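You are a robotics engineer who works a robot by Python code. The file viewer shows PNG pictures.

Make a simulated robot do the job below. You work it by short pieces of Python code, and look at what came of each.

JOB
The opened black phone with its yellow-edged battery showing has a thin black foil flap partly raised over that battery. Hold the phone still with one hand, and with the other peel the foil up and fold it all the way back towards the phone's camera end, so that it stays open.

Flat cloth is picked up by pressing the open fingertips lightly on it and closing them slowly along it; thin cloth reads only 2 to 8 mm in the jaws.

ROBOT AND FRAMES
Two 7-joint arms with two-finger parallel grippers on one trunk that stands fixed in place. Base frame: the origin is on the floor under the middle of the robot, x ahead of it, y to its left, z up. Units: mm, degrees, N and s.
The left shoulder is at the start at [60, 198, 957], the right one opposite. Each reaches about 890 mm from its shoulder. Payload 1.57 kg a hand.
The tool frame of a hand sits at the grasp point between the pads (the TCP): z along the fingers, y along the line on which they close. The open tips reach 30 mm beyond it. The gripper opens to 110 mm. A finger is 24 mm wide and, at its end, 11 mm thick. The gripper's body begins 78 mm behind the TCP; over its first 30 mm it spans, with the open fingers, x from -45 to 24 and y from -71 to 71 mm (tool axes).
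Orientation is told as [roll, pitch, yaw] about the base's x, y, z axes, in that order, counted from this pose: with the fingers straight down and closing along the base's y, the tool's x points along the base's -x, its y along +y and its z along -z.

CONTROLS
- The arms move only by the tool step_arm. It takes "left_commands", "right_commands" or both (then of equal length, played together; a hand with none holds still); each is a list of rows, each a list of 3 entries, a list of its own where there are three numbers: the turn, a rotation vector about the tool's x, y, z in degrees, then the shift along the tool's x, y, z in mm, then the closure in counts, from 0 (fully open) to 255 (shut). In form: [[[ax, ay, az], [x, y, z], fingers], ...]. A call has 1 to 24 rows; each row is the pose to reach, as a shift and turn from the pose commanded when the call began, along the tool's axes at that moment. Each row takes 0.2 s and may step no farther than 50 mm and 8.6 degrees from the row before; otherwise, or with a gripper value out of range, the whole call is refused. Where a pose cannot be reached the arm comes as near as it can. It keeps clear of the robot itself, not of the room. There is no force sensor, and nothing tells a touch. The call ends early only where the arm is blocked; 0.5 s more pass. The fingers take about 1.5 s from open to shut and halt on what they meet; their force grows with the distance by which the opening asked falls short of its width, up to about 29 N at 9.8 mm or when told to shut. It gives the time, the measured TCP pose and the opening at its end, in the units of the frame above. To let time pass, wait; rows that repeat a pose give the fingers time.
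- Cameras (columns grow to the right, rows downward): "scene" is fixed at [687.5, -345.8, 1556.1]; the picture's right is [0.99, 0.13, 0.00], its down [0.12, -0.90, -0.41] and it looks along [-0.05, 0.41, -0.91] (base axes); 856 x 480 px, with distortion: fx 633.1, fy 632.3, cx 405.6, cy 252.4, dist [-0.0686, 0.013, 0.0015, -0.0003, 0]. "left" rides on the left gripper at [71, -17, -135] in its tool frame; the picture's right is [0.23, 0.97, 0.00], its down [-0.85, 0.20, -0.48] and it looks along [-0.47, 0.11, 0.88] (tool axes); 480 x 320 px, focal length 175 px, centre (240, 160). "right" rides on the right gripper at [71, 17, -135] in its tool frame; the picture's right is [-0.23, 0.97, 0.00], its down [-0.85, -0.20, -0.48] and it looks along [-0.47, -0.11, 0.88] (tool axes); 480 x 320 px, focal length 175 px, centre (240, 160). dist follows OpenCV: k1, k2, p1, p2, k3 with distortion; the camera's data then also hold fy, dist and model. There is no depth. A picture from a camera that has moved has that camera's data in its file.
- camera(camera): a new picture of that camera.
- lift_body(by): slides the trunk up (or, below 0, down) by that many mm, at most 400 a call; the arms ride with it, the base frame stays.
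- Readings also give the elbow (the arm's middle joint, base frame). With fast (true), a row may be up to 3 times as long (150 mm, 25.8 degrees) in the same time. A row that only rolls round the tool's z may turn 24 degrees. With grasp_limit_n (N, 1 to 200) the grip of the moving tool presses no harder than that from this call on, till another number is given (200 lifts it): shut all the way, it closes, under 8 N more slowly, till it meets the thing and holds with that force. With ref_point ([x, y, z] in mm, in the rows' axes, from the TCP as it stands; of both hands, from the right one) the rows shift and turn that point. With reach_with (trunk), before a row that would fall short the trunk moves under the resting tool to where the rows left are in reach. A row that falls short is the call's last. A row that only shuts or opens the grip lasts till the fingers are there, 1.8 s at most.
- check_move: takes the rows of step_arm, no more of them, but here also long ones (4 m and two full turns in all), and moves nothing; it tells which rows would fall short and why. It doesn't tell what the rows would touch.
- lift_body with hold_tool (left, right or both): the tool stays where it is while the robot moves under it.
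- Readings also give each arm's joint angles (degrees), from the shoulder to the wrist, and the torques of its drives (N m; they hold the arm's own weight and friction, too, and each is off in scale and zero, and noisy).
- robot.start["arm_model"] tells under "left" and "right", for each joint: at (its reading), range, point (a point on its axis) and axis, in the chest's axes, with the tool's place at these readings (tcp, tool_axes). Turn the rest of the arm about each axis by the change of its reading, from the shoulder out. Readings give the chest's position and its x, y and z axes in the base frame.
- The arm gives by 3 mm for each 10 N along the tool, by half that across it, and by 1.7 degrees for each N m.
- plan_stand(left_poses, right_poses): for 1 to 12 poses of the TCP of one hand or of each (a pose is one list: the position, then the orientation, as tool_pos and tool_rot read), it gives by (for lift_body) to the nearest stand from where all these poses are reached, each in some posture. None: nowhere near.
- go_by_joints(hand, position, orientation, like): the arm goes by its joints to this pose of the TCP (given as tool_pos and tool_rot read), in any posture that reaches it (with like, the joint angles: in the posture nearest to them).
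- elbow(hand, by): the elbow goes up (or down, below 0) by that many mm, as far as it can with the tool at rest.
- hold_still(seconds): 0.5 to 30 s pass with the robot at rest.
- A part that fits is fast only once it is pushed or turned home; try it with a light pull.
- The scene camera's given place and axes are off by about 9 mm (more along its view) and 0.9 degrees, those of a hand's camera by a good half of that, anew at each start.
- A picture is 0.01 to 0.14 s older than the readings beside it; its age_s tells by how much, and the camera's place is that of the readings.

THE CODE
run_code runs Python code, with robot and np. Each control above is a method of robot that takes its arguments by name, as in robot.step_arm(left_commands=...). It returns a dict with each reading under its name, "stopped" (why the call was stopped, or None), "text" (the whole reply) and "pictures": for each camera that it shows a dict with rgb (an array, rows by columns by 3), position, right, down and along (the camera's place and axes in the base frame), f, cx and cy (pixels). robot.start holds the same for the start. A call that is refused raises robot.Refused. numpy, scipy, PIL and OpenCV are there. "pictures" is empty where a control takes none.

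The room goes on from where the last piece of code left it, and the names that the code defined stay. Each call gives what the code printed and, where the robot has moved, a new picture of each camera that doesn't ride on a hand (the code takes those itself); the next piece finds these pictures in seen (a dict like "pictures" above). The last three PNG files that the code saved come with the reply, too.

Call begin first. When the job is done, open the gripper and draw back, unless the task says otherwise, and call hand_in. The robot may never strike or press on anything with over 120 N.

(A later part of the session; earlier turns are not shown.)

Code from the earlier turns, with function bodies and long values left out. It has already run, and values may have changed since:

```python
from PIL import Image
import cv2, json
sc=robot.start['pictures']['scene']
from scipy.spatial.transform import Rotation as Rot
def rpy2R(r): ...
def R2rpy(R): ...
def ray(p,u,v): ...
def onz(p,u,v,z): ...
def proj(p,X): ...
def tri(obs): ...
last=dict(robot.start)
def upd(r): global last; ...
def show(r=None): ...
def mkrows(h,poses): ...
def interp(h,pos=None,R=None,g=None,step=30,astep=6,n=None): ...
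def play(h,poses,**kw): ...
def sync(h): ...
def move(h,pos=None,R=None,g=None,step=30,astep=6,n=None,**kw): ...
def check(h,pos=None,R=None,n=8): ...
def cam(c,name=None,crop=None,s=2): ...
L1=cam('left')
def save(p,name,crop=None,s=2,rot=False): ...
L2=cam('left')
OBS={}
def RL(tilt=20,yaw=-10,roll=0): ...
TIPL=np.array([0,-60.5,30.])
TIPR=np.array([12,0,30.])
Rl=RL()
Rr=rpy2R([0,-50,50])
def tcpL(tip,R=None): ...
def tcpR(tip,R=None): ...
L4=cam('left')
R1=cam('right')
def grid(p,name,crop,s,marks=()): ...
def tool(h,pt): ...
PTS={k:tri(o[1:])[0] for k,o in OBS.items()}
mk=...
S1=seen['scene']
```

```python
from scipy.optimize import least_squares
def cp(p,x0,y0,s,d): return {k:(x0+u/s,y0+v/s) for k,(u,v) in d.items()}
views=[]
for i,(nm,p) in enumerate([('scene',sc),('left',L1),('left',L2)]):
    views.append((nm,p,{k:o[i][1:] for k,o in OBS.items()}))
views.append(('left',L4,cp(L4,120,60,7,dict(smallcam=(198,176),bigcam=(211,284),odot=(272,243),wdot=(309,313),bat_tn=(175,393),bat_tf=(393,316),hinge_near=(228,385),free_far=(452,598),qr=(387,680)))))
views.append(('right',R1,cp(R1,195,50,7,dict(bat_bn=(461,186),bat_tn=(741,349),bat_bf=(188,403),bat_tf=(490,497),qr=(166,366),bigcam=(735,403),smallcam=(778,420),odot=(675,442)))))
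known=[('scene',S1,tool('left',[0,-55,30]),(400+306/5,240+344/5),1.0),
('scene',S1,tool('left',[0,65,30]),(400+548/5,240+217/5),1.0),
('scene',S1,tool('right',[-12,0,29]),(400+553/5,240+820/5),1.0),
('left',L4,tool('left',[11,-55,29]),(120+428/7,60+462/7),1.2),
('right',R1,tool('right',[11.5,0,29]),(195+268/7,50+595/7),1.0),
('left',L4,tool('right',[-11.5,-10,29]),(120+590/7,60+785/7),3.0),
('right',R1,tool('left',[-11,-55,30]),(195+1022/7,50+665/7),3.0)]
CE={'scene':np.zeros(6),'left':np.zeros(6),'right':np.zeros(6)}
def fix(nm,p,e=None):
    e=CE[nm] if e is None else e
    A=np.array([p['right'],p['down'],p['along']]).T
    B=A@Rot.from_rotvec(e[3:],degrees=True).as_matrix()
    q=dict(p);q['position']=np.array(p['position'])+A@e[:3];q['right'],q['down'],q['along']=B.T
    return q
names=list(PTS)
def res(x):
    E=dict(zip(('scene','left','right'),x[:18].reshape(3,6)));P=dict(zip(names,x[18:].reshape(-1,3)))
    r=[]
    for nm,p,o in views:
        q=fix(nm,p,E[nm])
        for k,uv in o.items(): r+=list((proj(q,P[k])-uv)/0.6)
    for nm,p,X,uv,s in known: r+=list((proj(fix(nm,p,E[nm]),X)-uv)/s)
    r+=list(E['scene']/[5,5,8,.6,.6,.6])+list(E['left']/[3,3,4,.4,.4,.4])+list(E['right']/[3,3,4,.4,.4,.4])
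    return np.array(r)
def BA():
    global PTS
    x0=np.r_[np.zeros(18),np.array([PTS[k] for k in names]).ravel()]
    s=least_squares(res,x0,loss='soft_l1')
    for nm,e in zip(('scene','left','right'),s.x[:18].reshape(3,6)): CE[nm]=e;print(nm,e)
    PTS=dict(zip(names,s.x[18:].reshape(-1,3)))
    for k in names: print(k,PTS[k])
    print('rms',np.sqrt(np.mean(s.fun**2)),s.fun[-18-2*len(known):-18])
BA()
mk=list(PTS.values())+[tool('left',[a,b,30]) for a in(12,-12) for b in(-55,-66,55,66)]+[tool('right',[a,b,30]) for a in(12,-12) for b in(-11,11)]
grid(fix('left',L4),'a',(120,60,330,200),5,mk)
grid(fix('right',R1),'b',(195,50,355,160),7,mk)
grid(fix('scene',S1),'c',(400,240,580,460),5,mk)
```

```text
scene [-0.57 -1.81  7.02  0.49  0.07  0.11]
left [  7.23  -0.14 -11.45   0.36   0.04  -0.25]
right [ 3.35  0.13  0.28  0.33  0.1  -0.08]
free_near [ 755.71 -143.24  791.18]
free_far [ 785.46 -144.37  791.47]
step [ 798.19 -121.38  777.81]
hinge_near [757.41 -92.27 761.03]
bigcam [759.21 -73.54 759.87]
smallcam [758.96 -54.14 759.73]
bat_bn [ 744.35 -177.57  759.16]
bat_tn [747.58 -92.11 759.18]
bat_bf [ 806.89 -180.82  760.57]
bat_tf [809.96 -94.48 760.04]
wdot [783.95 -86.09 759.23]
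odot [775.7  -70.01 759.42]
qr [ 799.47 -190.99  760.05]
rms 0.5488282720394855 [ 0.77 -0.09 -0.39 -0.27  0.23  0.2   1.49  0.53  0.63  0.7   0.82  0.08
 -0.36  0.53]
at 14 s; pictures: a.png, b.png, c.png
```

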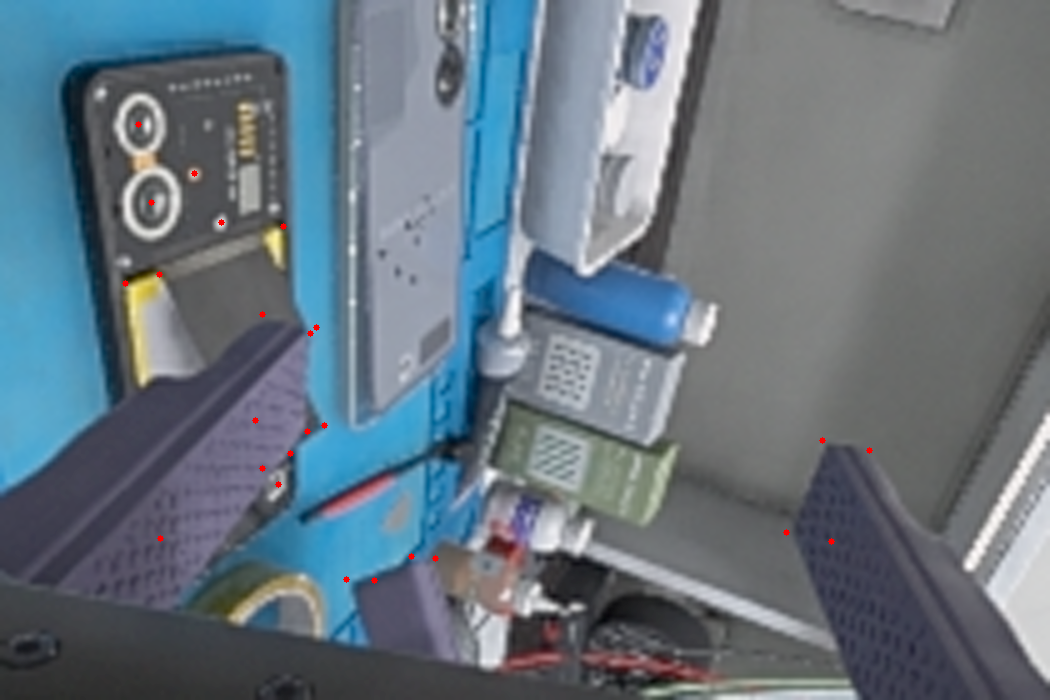

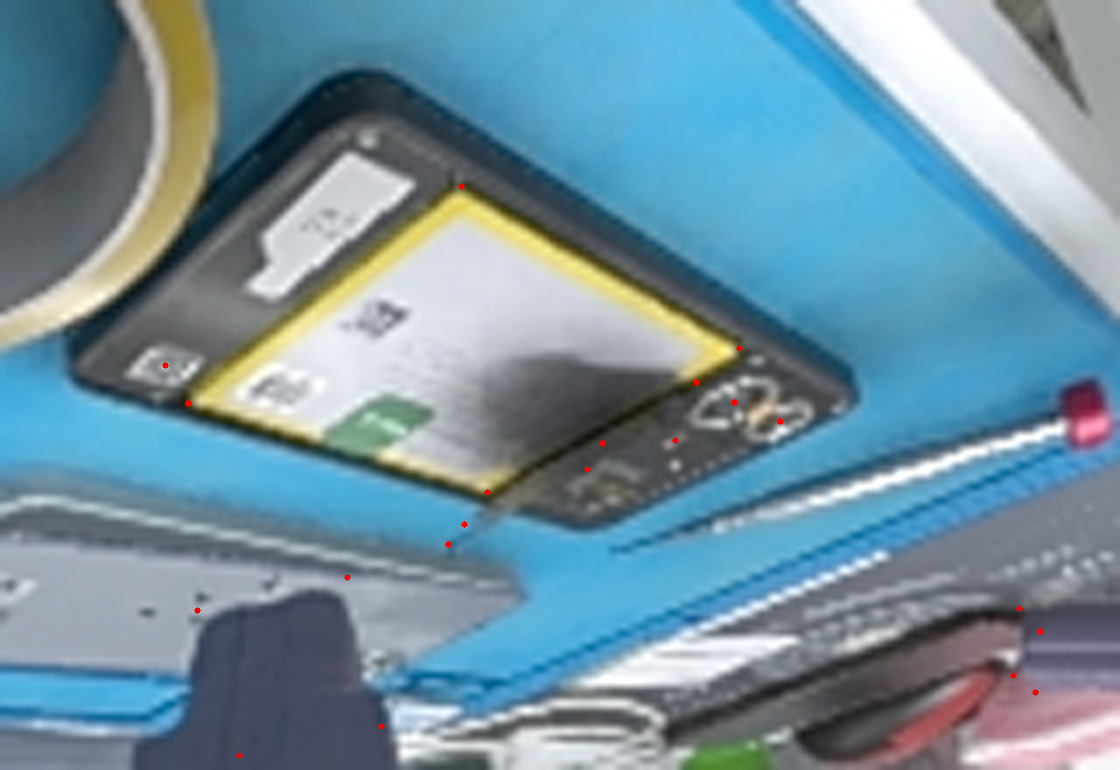

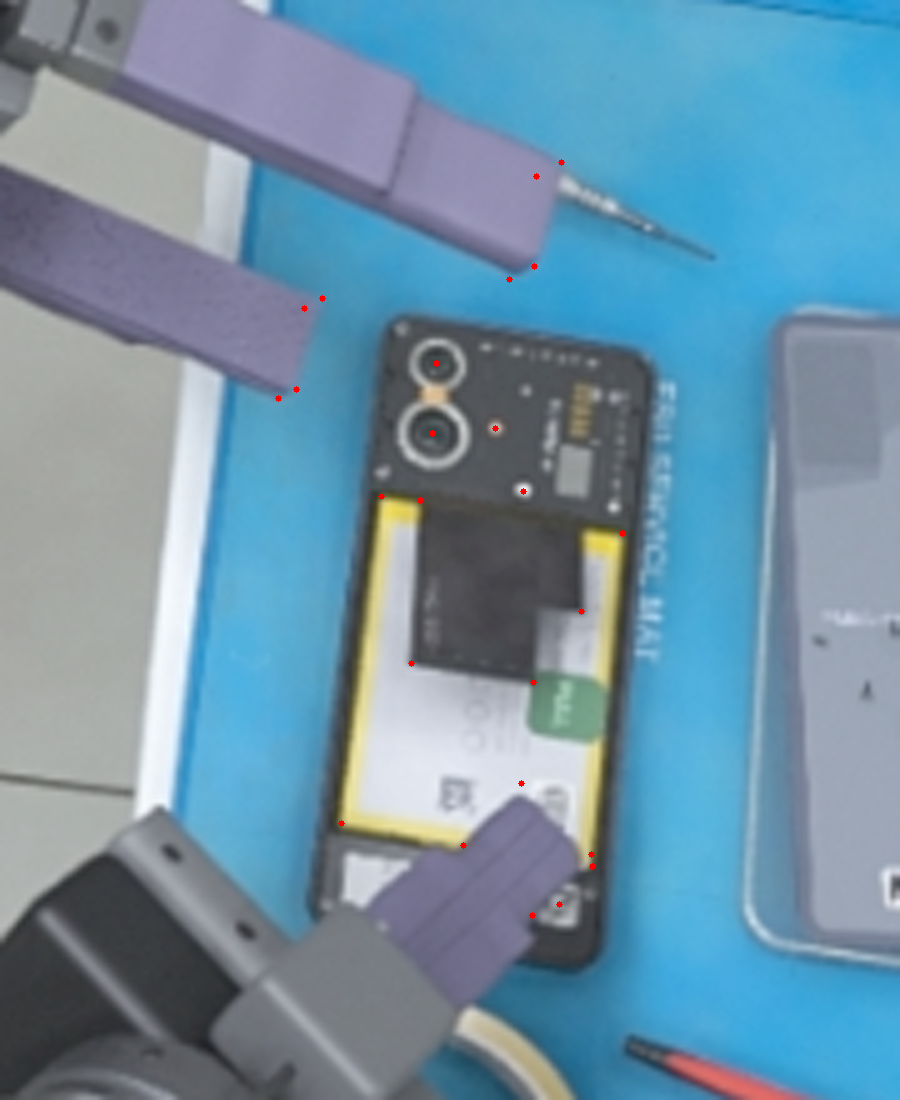

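```python
AM=robot.start['arm_model']
def jac(h,tip):
    m=AM[h];q=np.array(last[h+'_joint angles'])-np.array(m['at'])
    Rm=np.eye(3);t=np.zeros(3);ax=[];pt=[]
    for a,p,d in zip(m['axis'],m['point'],q):
        a=np.array(a);p=np.array(p)
        ax.append(Rm@a);pt.append(Rm@p+t)
        Ri=Rot.from_rotvec(a/np.linalg.norm(a)*d,degrees=True).as_matrix()
        t=Rm@(p-Ri@p)+t;Rm=Rm@Ri
    T=Rm@(np.array(m['tcp'])+np.array(m['tool_axes']).T@tip)+t
    return np.array([np.cross(a,T-p) for a,p in zip(ax,pt)])/1000
def force(h,tip,tau0):
    J=jac(h,tip);return -np.linalg.lstsq(J,np.array(last[h+'_joint torques'])-tau0,rcond=None)[0]
move('right',tcpR([775,-193,775]),step=10)
move('right',tcpR([775,-193,768]),step=4)
upd(robot.hold_still(seconds=0.5))
tau0R=np.array(last['right_joint torques'])
print(tool('right',TIPR),tau0R)
for z in (766,764,762,760.5):
    move('right',tcpR([775,-193,z]))
    print(z,tool('right',TIPR),last['right_tool_rot'],force('right',TIPR,tau0R))
R2=cam('right');grid(fix('right',R2),'b',(170,80,350,190),6,[tool('right',TIPR)])
```

```text
[ 773.92 -192.59  768.7 ] [ -6.26 -19.14   5.05  -5.61   0.59   0.03  -0.03]
766 [ 773.92 -193.99  766.4 ] [0.2, -49.9, 49.9] [-0.38 -0.37  0.55]
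764 [ 775.22 -191.69  765.4 ] [0.2, -49.9, 49.9] [-0.45 -0.27  0.74]
762 [ 774.72 -191.69  763.4 ] [0.2, -49.9, 49.9] [-0.37 -0.23  0.54]
760.5 [ 774.02 -192.99  761.9 ] [0.2, -49.9, 49.9] [-0.29 -0.18  0.54]
at 19 s; pictures: scene, right.png, b.png
```

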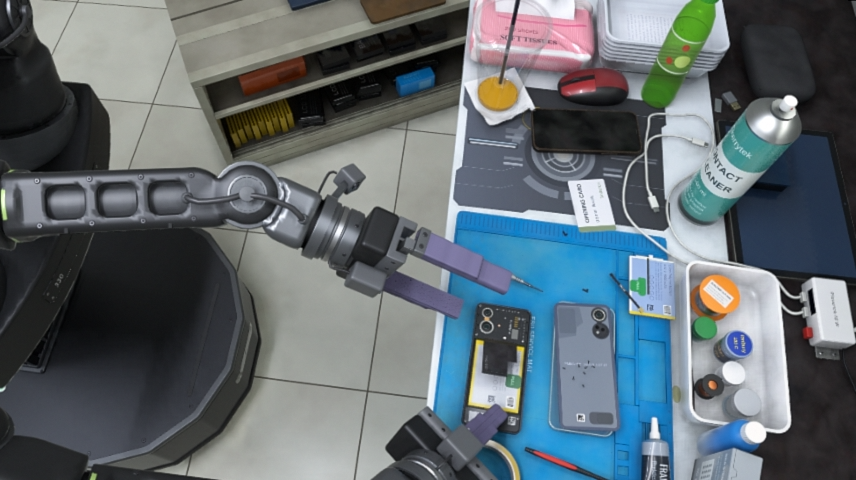

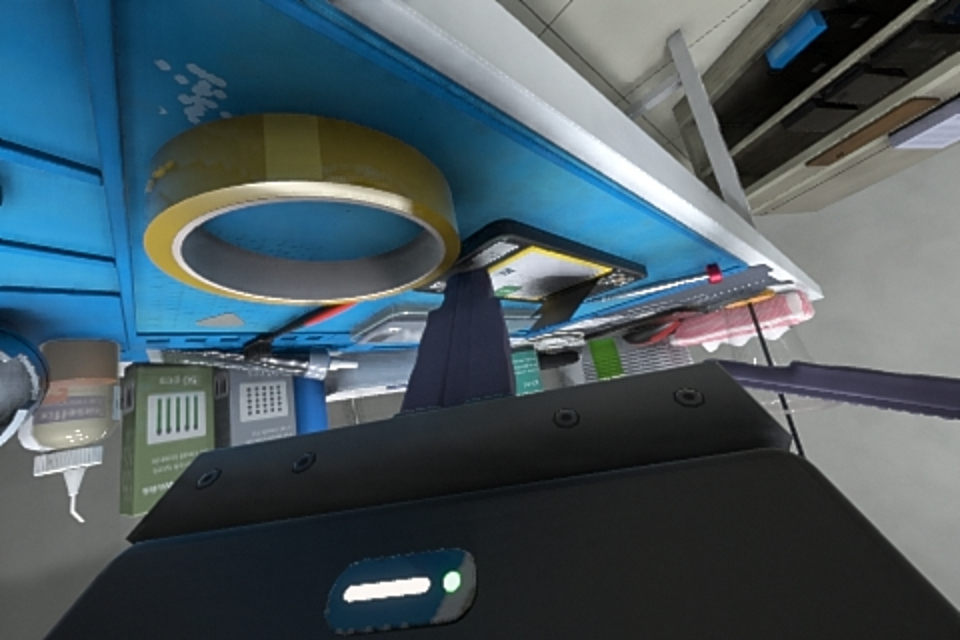

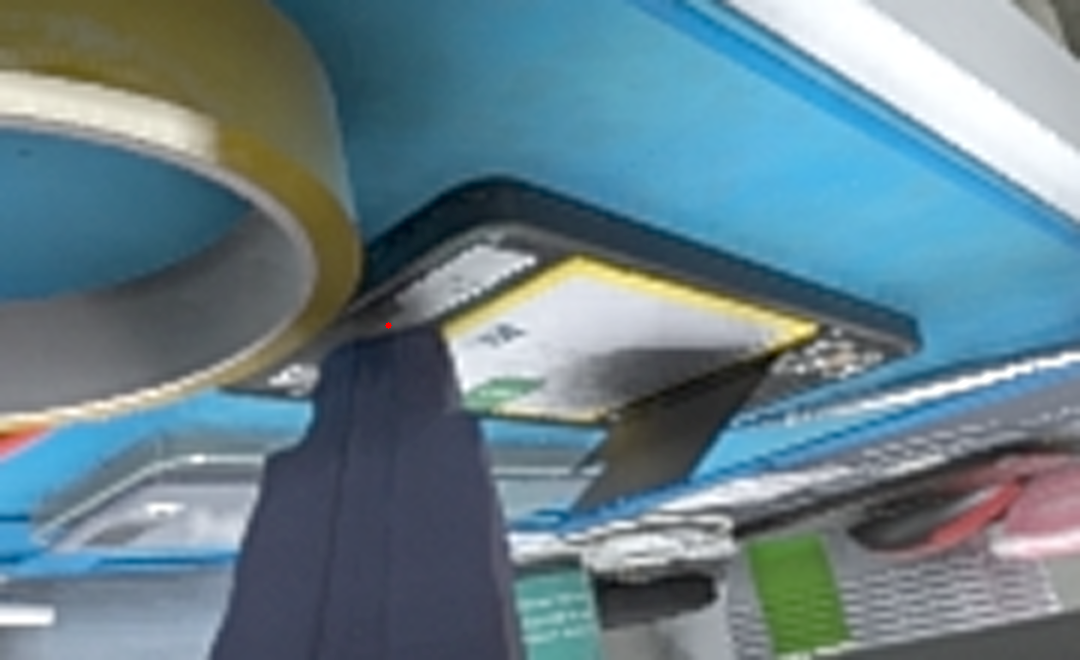

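```python
tau0R=np.array(last['right_joint torques'])
for z in np.arange(759.5,751,-1):
    move('right',tcpR([775,-193,z]))
    f=force('right',TIPR,tau0R)
    print(z,tool('right',TIPR),last['right_tool_rot'],f)
    if np.linalg.norm(f)>6: break
R2=cam('right');grid(fix('right',R2),'b',(170,80,350,190),6,[tool('right',TIPR)])
```

```text
759.5 [ 774.32 -192.49  760.7 ] [0.2, -49.9, 49.9] [ 0.14 -0.01 -0.07]
758.5 [ 774.82 -192.89  760.2 ] [0.2, -49.9, 49.9] [1.33 0.52 1.43]
757.5 [ 774.87 -192.9   760.25] [0.2, -50.1, 50.0] [0.06 0.24 2.39]
756.5 [ 774.1  -192.07  760.5 ] [0.1, -49.9, 50.2] [0.08 0.03 4.29]
755.5 [ 774.19 -192.02  760.45] [0.1, -50.1, 50.1] [-0.84  0.11  6.2 ]
at 21 s; pictures: scene, right.png, b.png
```

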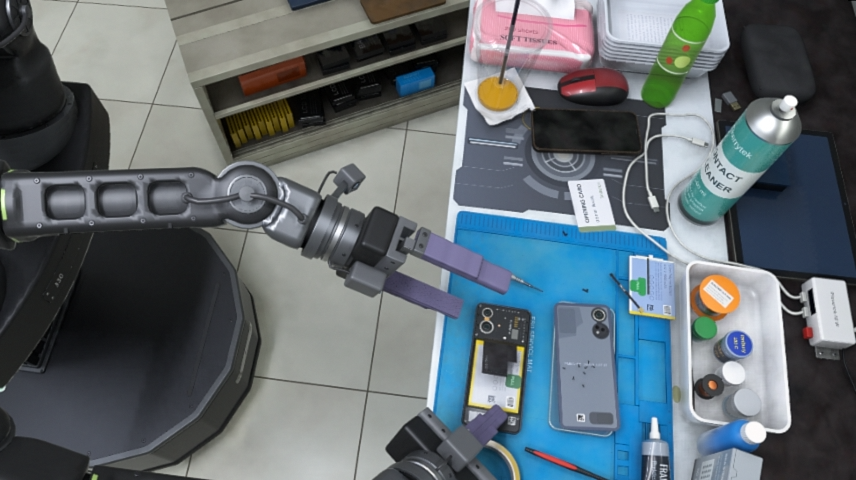

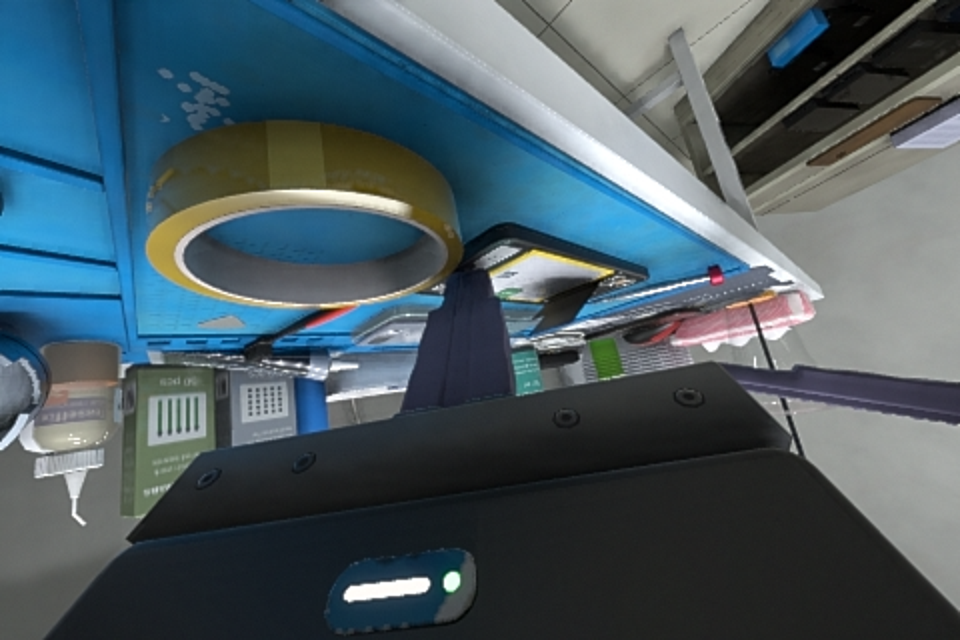

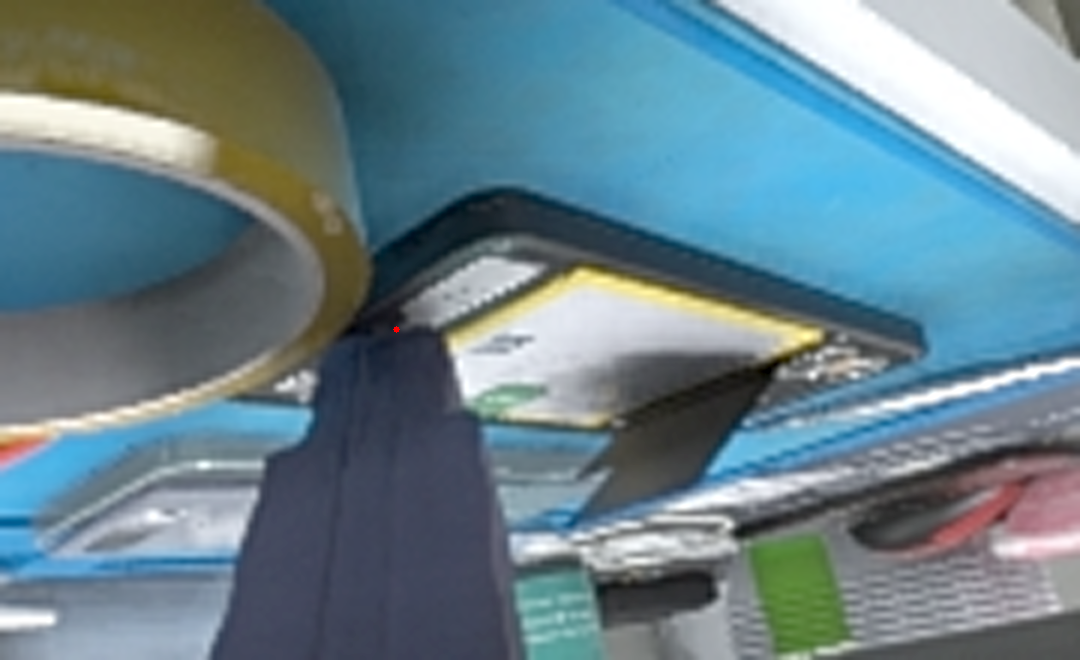

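```python
move('right',tcpR([775,-193,754.7]))
Rl=RL(15,-10)
check('left',tcpL([772,-149,770.5]),Rl)
move('left',tcpL([722,-140,800]),Rl,step=15)
move('left',tcpL([738,-148,772]),Rl,step=8)
show();print(tool('left',TIPL),force('right',TIPR,tau0R),last['left_elbow'],last['left_joint angles'],last['chest position'])
def look():
    global Lp,Rp
    Lp=fix('left',robot.camera(camera='left')['pictures']['left']);Rp=fix('right',robot.camera(camera='right')['pictures']['right']);Sp=fix('scene',robot.camera(camera='scene')['pictures']['scene'])
    grid(Lp,'a',(100,40,260,200),6);grid(Rp,'b',(210,100,380,200),6);grid(Sp,'c',(420,270,580,450),5)
look()
```

```text
every row is in reach
left [ 724.9 -146.5  839.1] [ 75.1  -0.1 -99.9] open 109.8 | cmd [ 724.88 -145.69  838.2 ] [  75.    0. -100.] 0
right [ 764.8 -203.9  788.7] [  0.  -50.3  50.1] open 0.0 | cmd [ 765.19 -204.7   783.18] [  0. -50.  50.] 255
t 23.7 stopped None
[ 738.11 -148.92  772.92] [-0.32  0.01  7.4 ] [159.5, -95.1, 953.8] [-77.3, 108.7, -84.9, 82.8, -24.8, -15.3, 19.9] [3.1, -0.8, 955.8]
at 24 s; pictures: scene, a.png, b.png, c.png
```

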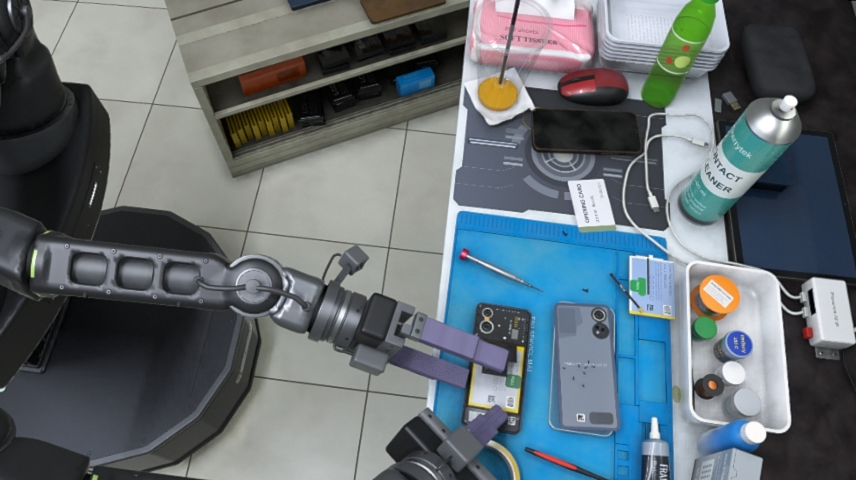

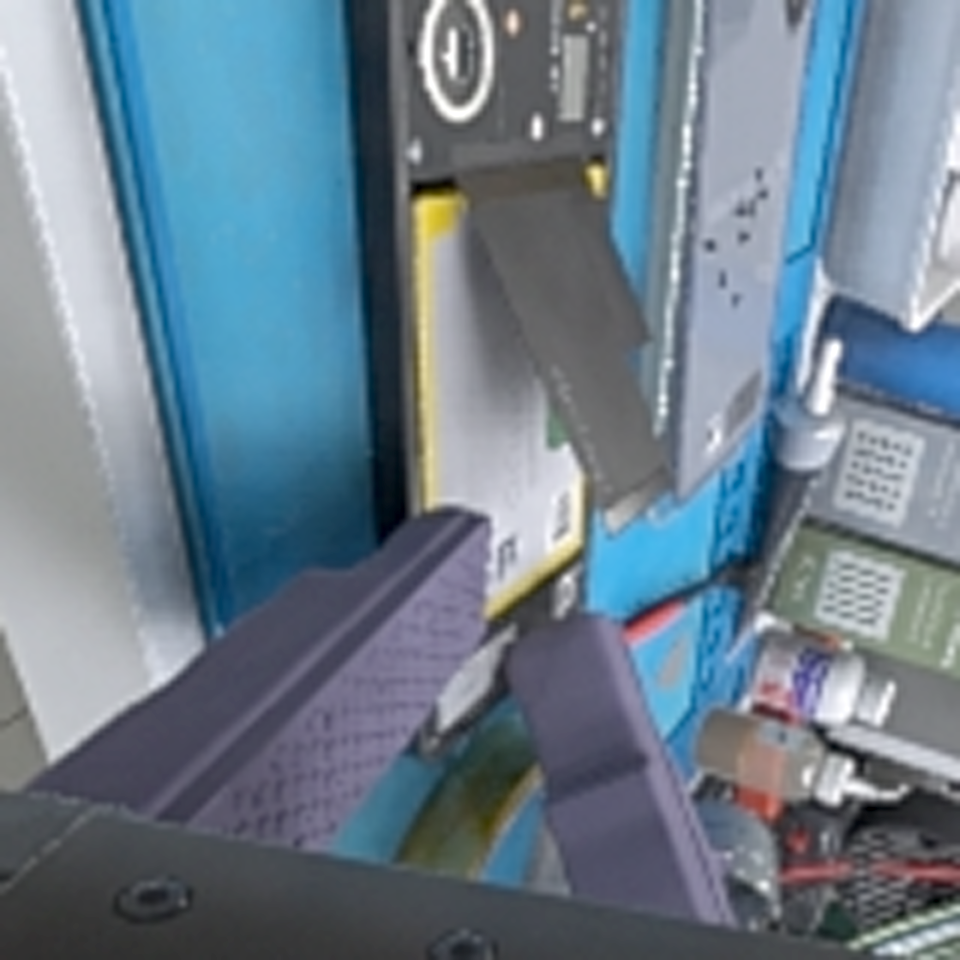

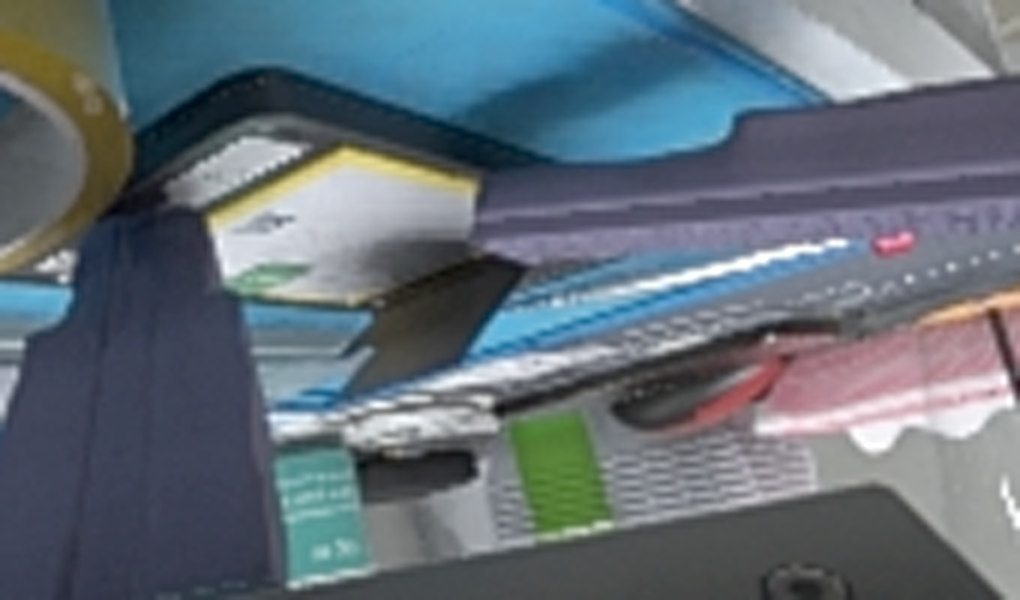

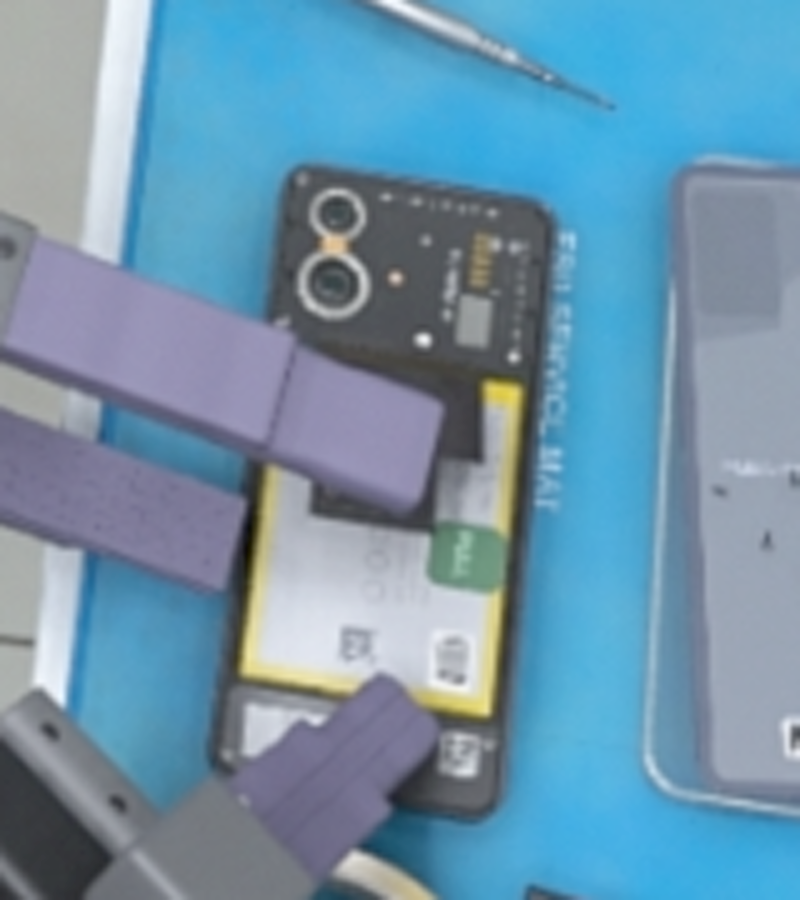

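```python
move('left',tcpL([752,-149,769.5]),Rl,step=5)
tau0L=np.array(last['left_joint torques'])
move('left',tcpL([774,-149,769.5]),Rl,step=4)
def st(): print('L',tool('left',TIPL),force('left',TIPL,tau0L),'R',tool('right',TIPR),force('right',TIPR,tau0R),last['t'])
st();look()
```

```text
L [ 773.91 -150.52  770.52] [ 1.35  0.23 -0.22] R [ 774.69 -192.07  760.3 ] [-0.23  0.01  7.35] 26.3
at 26 s; pictures: scene, a.png, b.png, c.png
```

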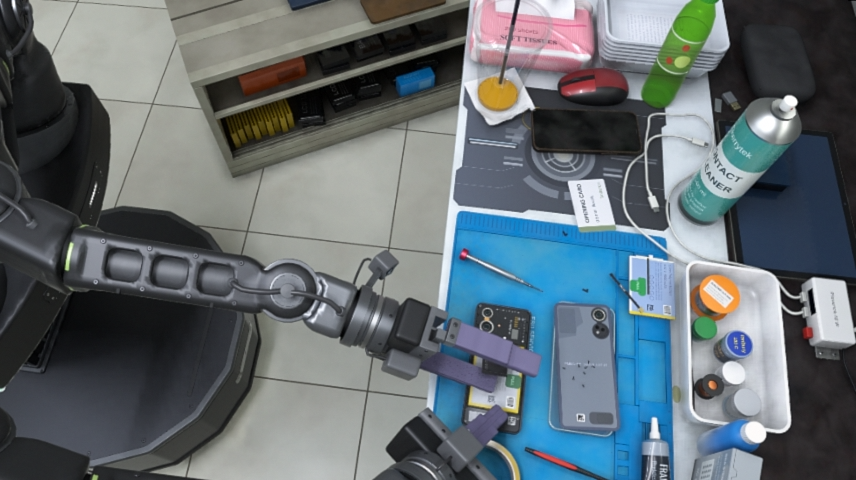

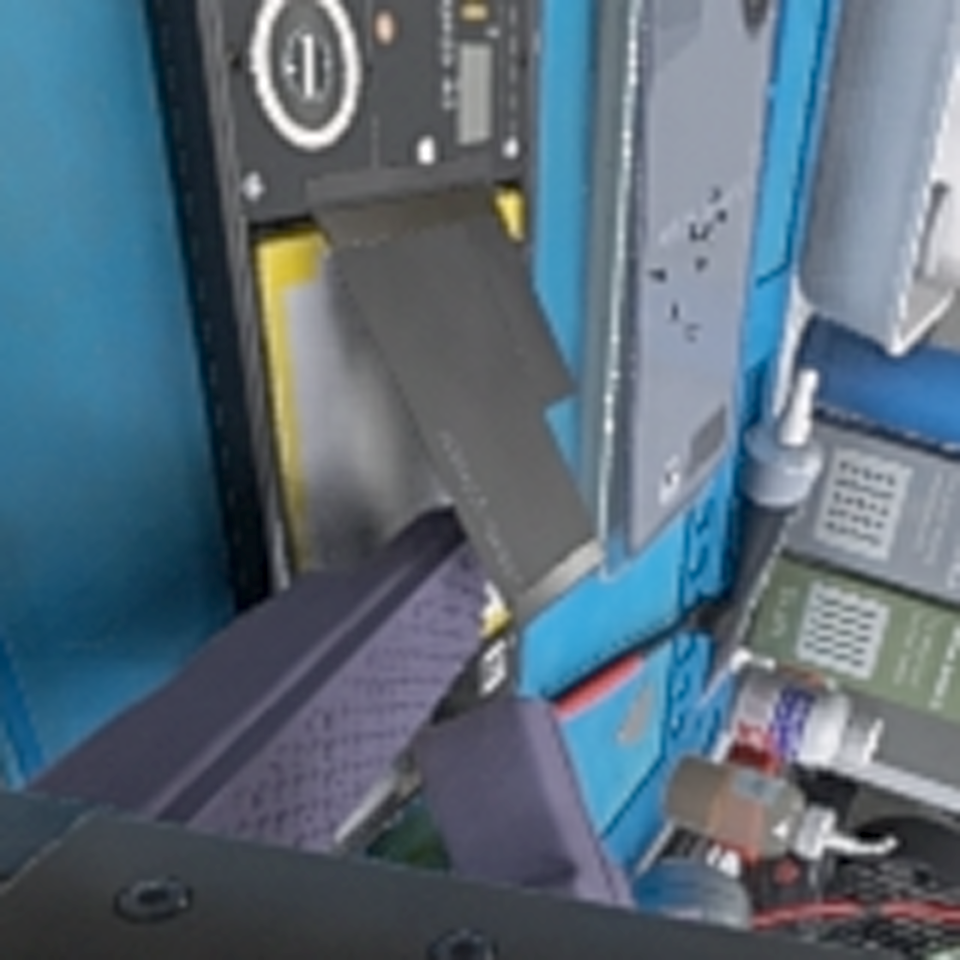

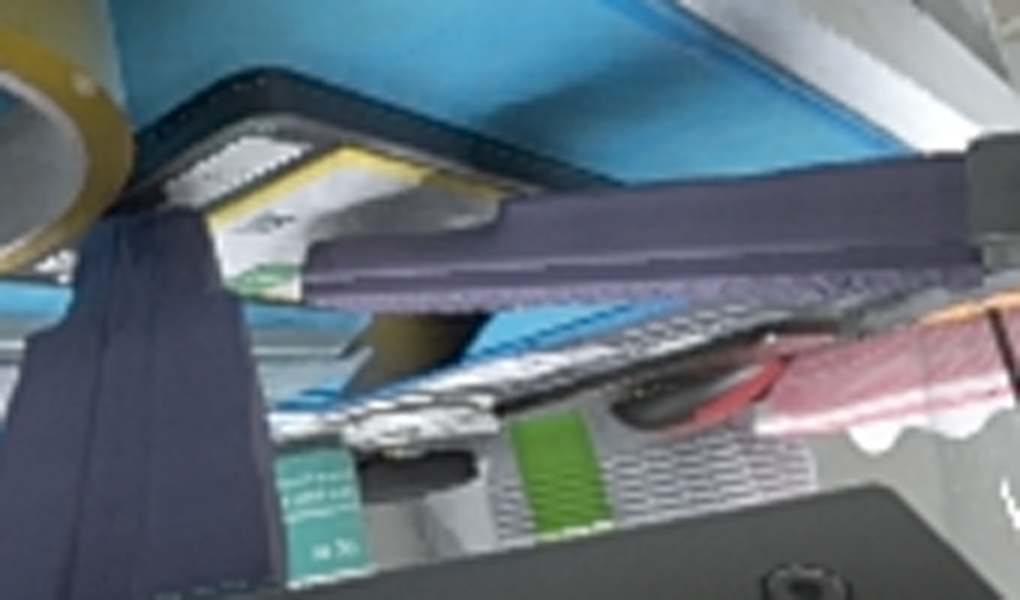

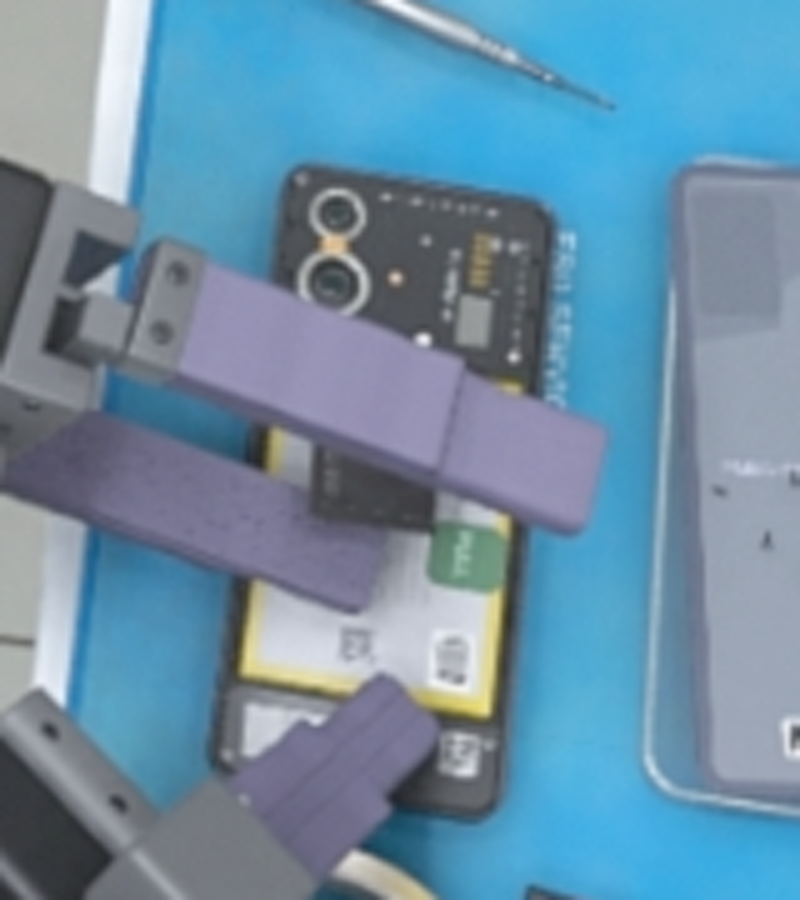

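```python
HY,HZ=-91.5,760.5
CT=np.array([12,-55,12.])
def arcpose(th,r,x=759,pt=CT,R=None):
    R=Rl if R is None else R
    t=np.radians(th)
    return (np.array([x,HY-r*np.cos(t),HZ+r*np.sin(t)])-R@pt,R,0)
print(tool('left',CT))
play('left',[arcpose(th,r,760) for th,r in [(26,46),(29,45),(32,44),(36,44),(40,44),(44,44)]]);st()
play('left',[arcpose(th,44,760) for th in (48,52,56,60)]);st()
look()
```

```text
[ 760.24 -135.94  780.44]
L [ 772.31 -139.65  781.82] [0.1  0.55 0.1 ] R [ 774.69 -192.17  760.3 ] [-0.1   0.09  7.21] 28.0
L [ 773.41 -128.15  789.42] [-3.86  1.75  0.55] R [ 774.69 -192.17  760.3 ] [0.55 0.13 6.89] 29.2
at 29 s; pictures: scene, a.png, b.png, c.png
```

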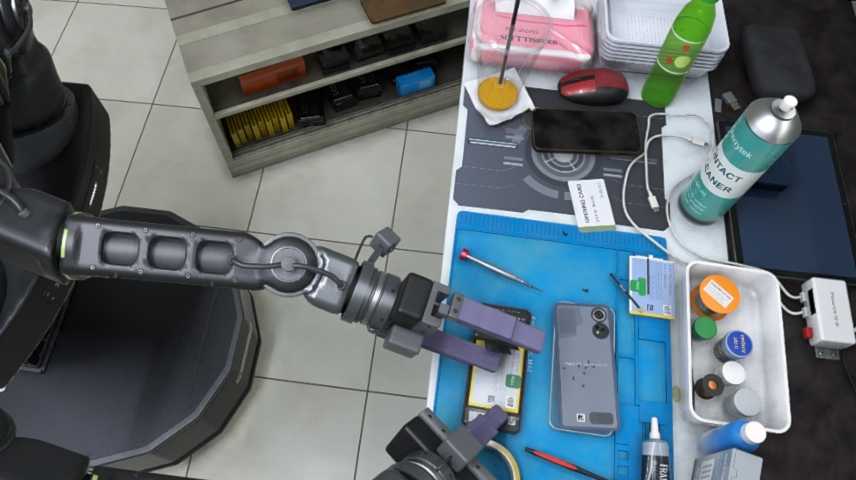

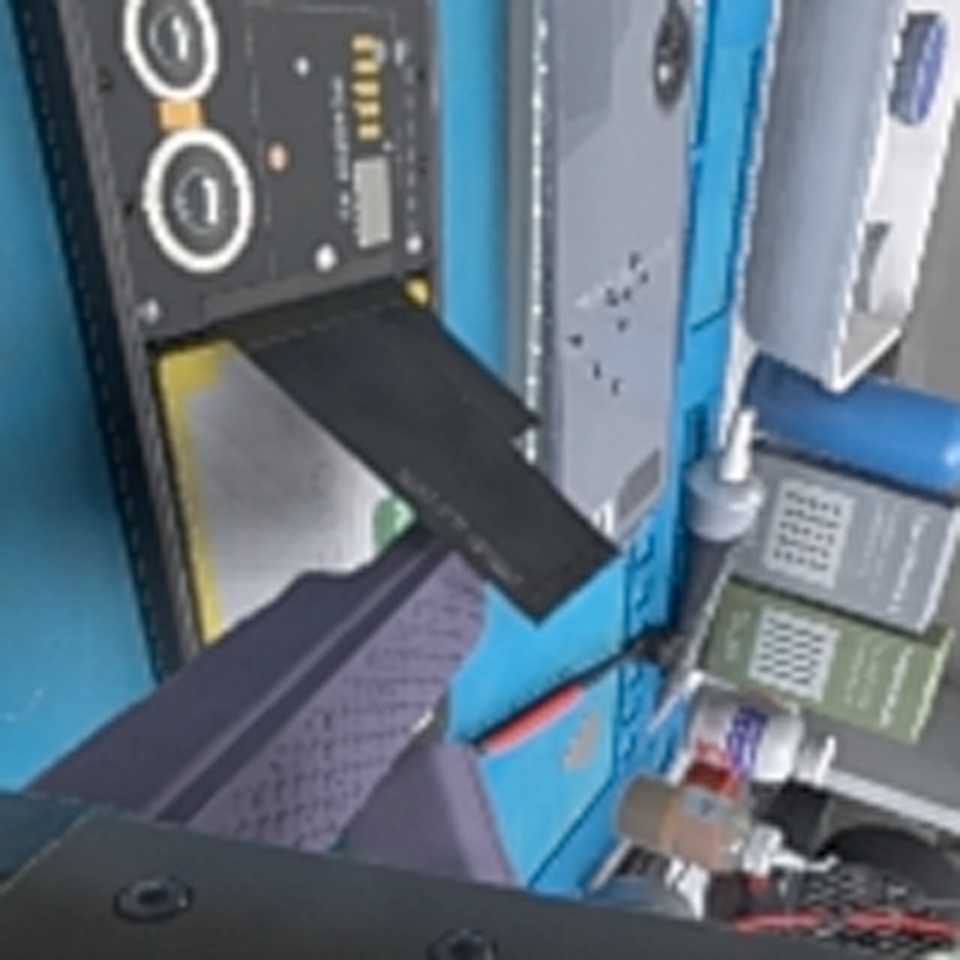

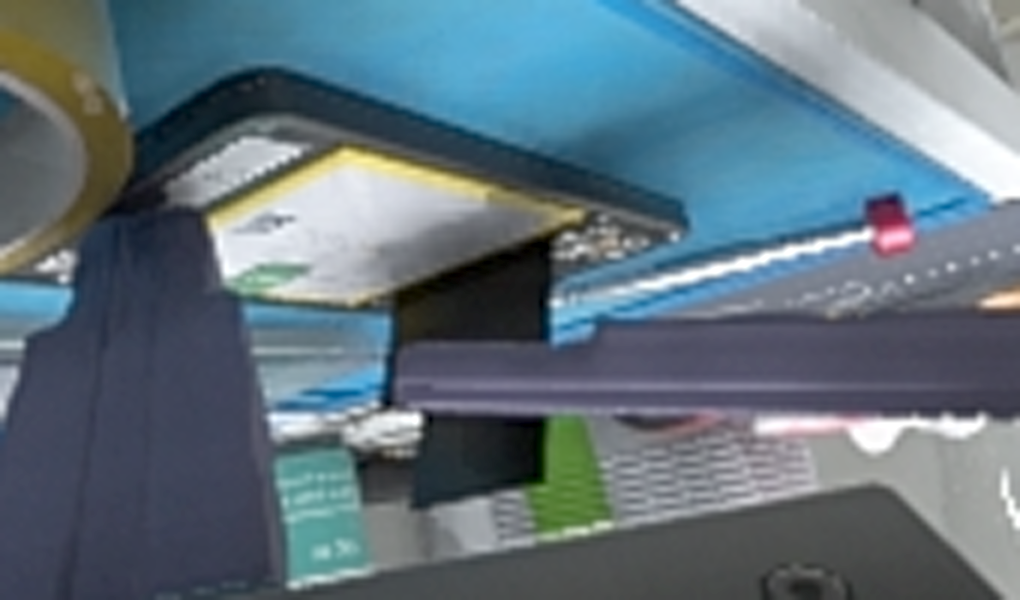

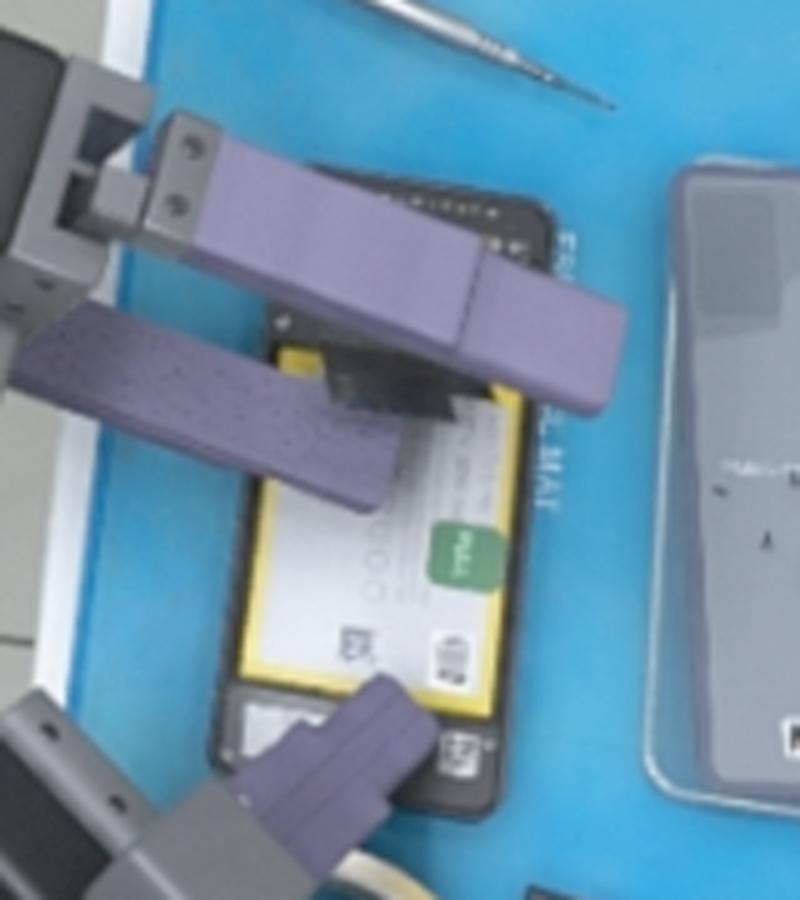

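```python
play('left',[arcpose(th,r,760) for th,r in [(64,44),(68,44.5),(72,45),(76,45.5),(80,46),(85,46.5),(90,47)]]);st()
play('left',[arcpose(th,r,760) for th,r in [(94,47.5),(98,48),(102,48),(106,48),(110,48)]]);st()
look()
```

```text
L [ 773.61 -107.25  798.82] [-2.39  1.14  0.93] R [ 774.66 -192.21  760.28] [0.37 0.14 6.91] 30.8
L [772.01 -91.12 797.22] [-2.52  0.55  0.9 ] R [ 774.69 -192.07  760.3 ] [1.62 0.56 7.19] 32.4
at 32 s; pictures: scene, a.png, b.png, c.png
```

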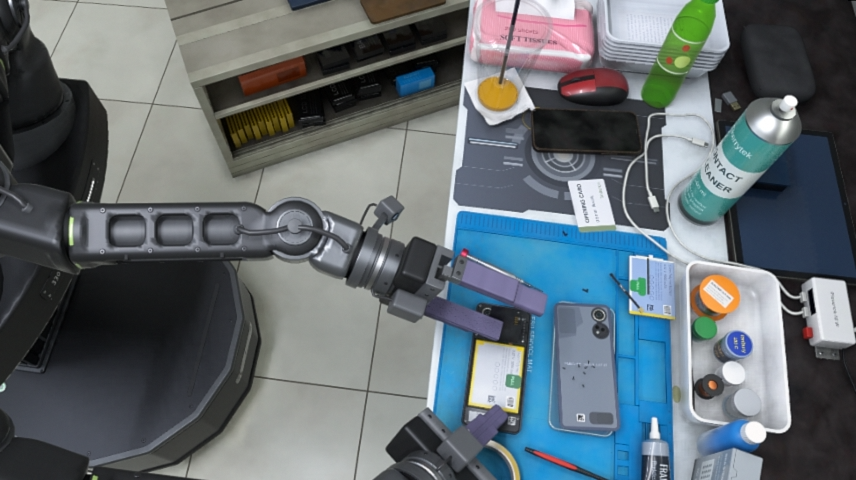

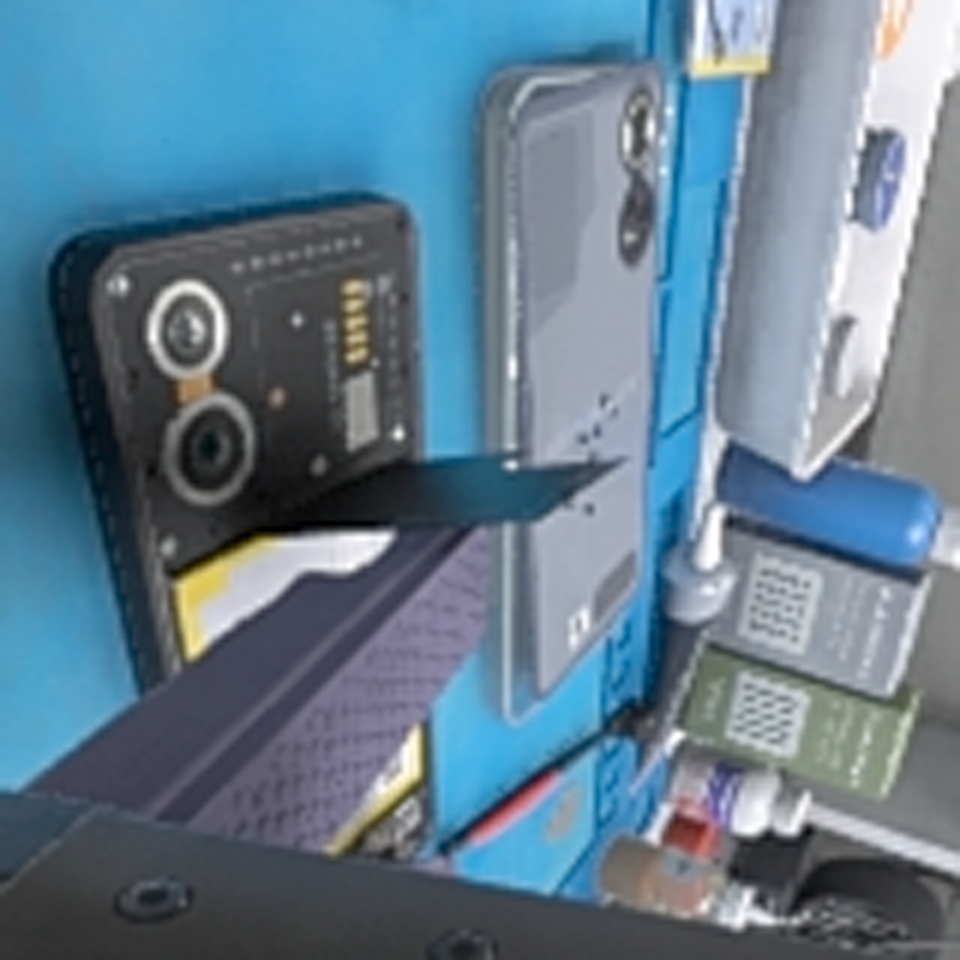

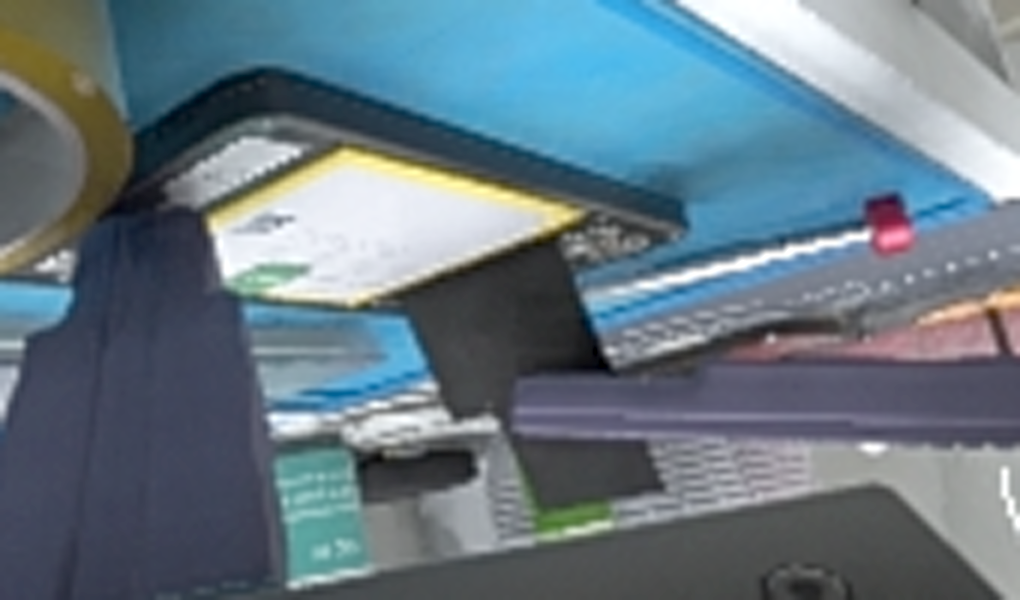

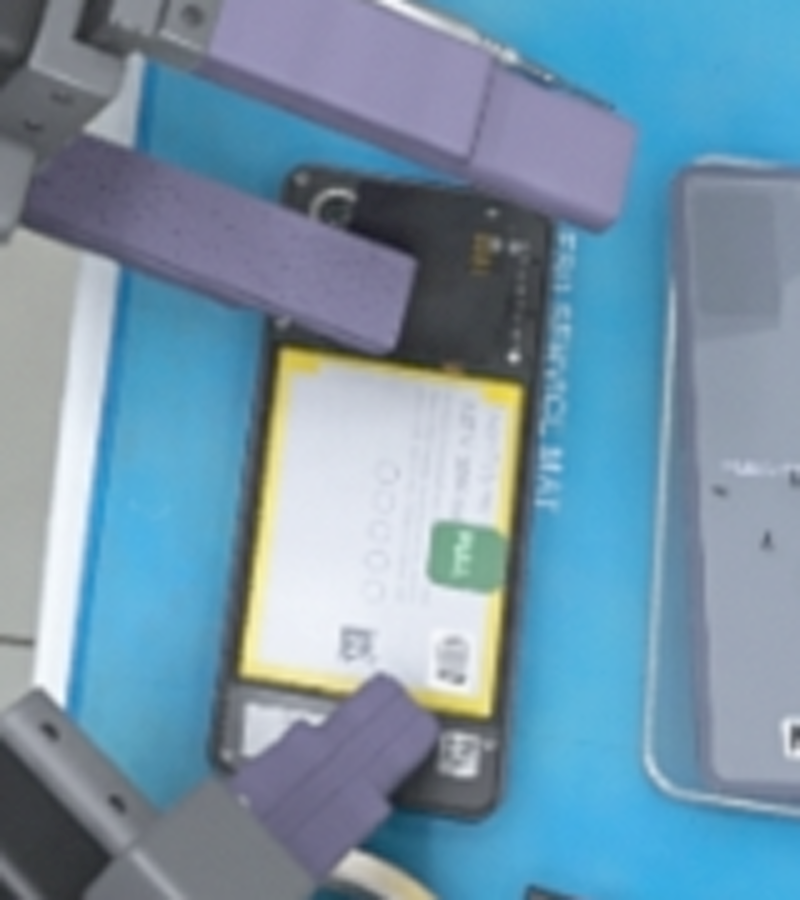

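```python
CB=np.array([12,-66,28.])
print(tool('left',CB))
play('left',[arcpose(th,r,773,CB) for th,r in [(116,35),(120,36),(125,37),(130,38),(135,39),(140,40)]]);st()
play('left',[arcpose(th,r,773,CB) for th,r in [(144,40.5),(148,41),(152,41),(156,41),(160,41)]]);st()
def look():
    global Lp,Rp,Sp
    Lp=fix('left',robot.camera(camera='left')['pictures']['left']);Rp=fix('right',robot.camera(camera='right')['pictures']['right']);Sp=fix('scene',robot.camera(camera='scene')['pictures']['scene'])
    grid(Lp,'a',(90,70,250,200),6);grid(Rp,'b',(240,100,370,180),8);grid(Sp,'c',(420,270,580,450),5)
look()
```

```text
[770.78 -78.74 792.4 ]
L [773.41 -74.82 793.12] [-0.41  0.56 -0.13] R [ 774.69 -192.17  760.3 ] [2.19 0.67 6.97] 34.1
L [772.81 -65.22 780.12] [-2.73  1.11  1.71] R [ 774.69 -192.07  760.3 ] [1.3  0.45 7.24] 35.7
at 36 s; pictures: scene, a.png, b.png, c.png
```

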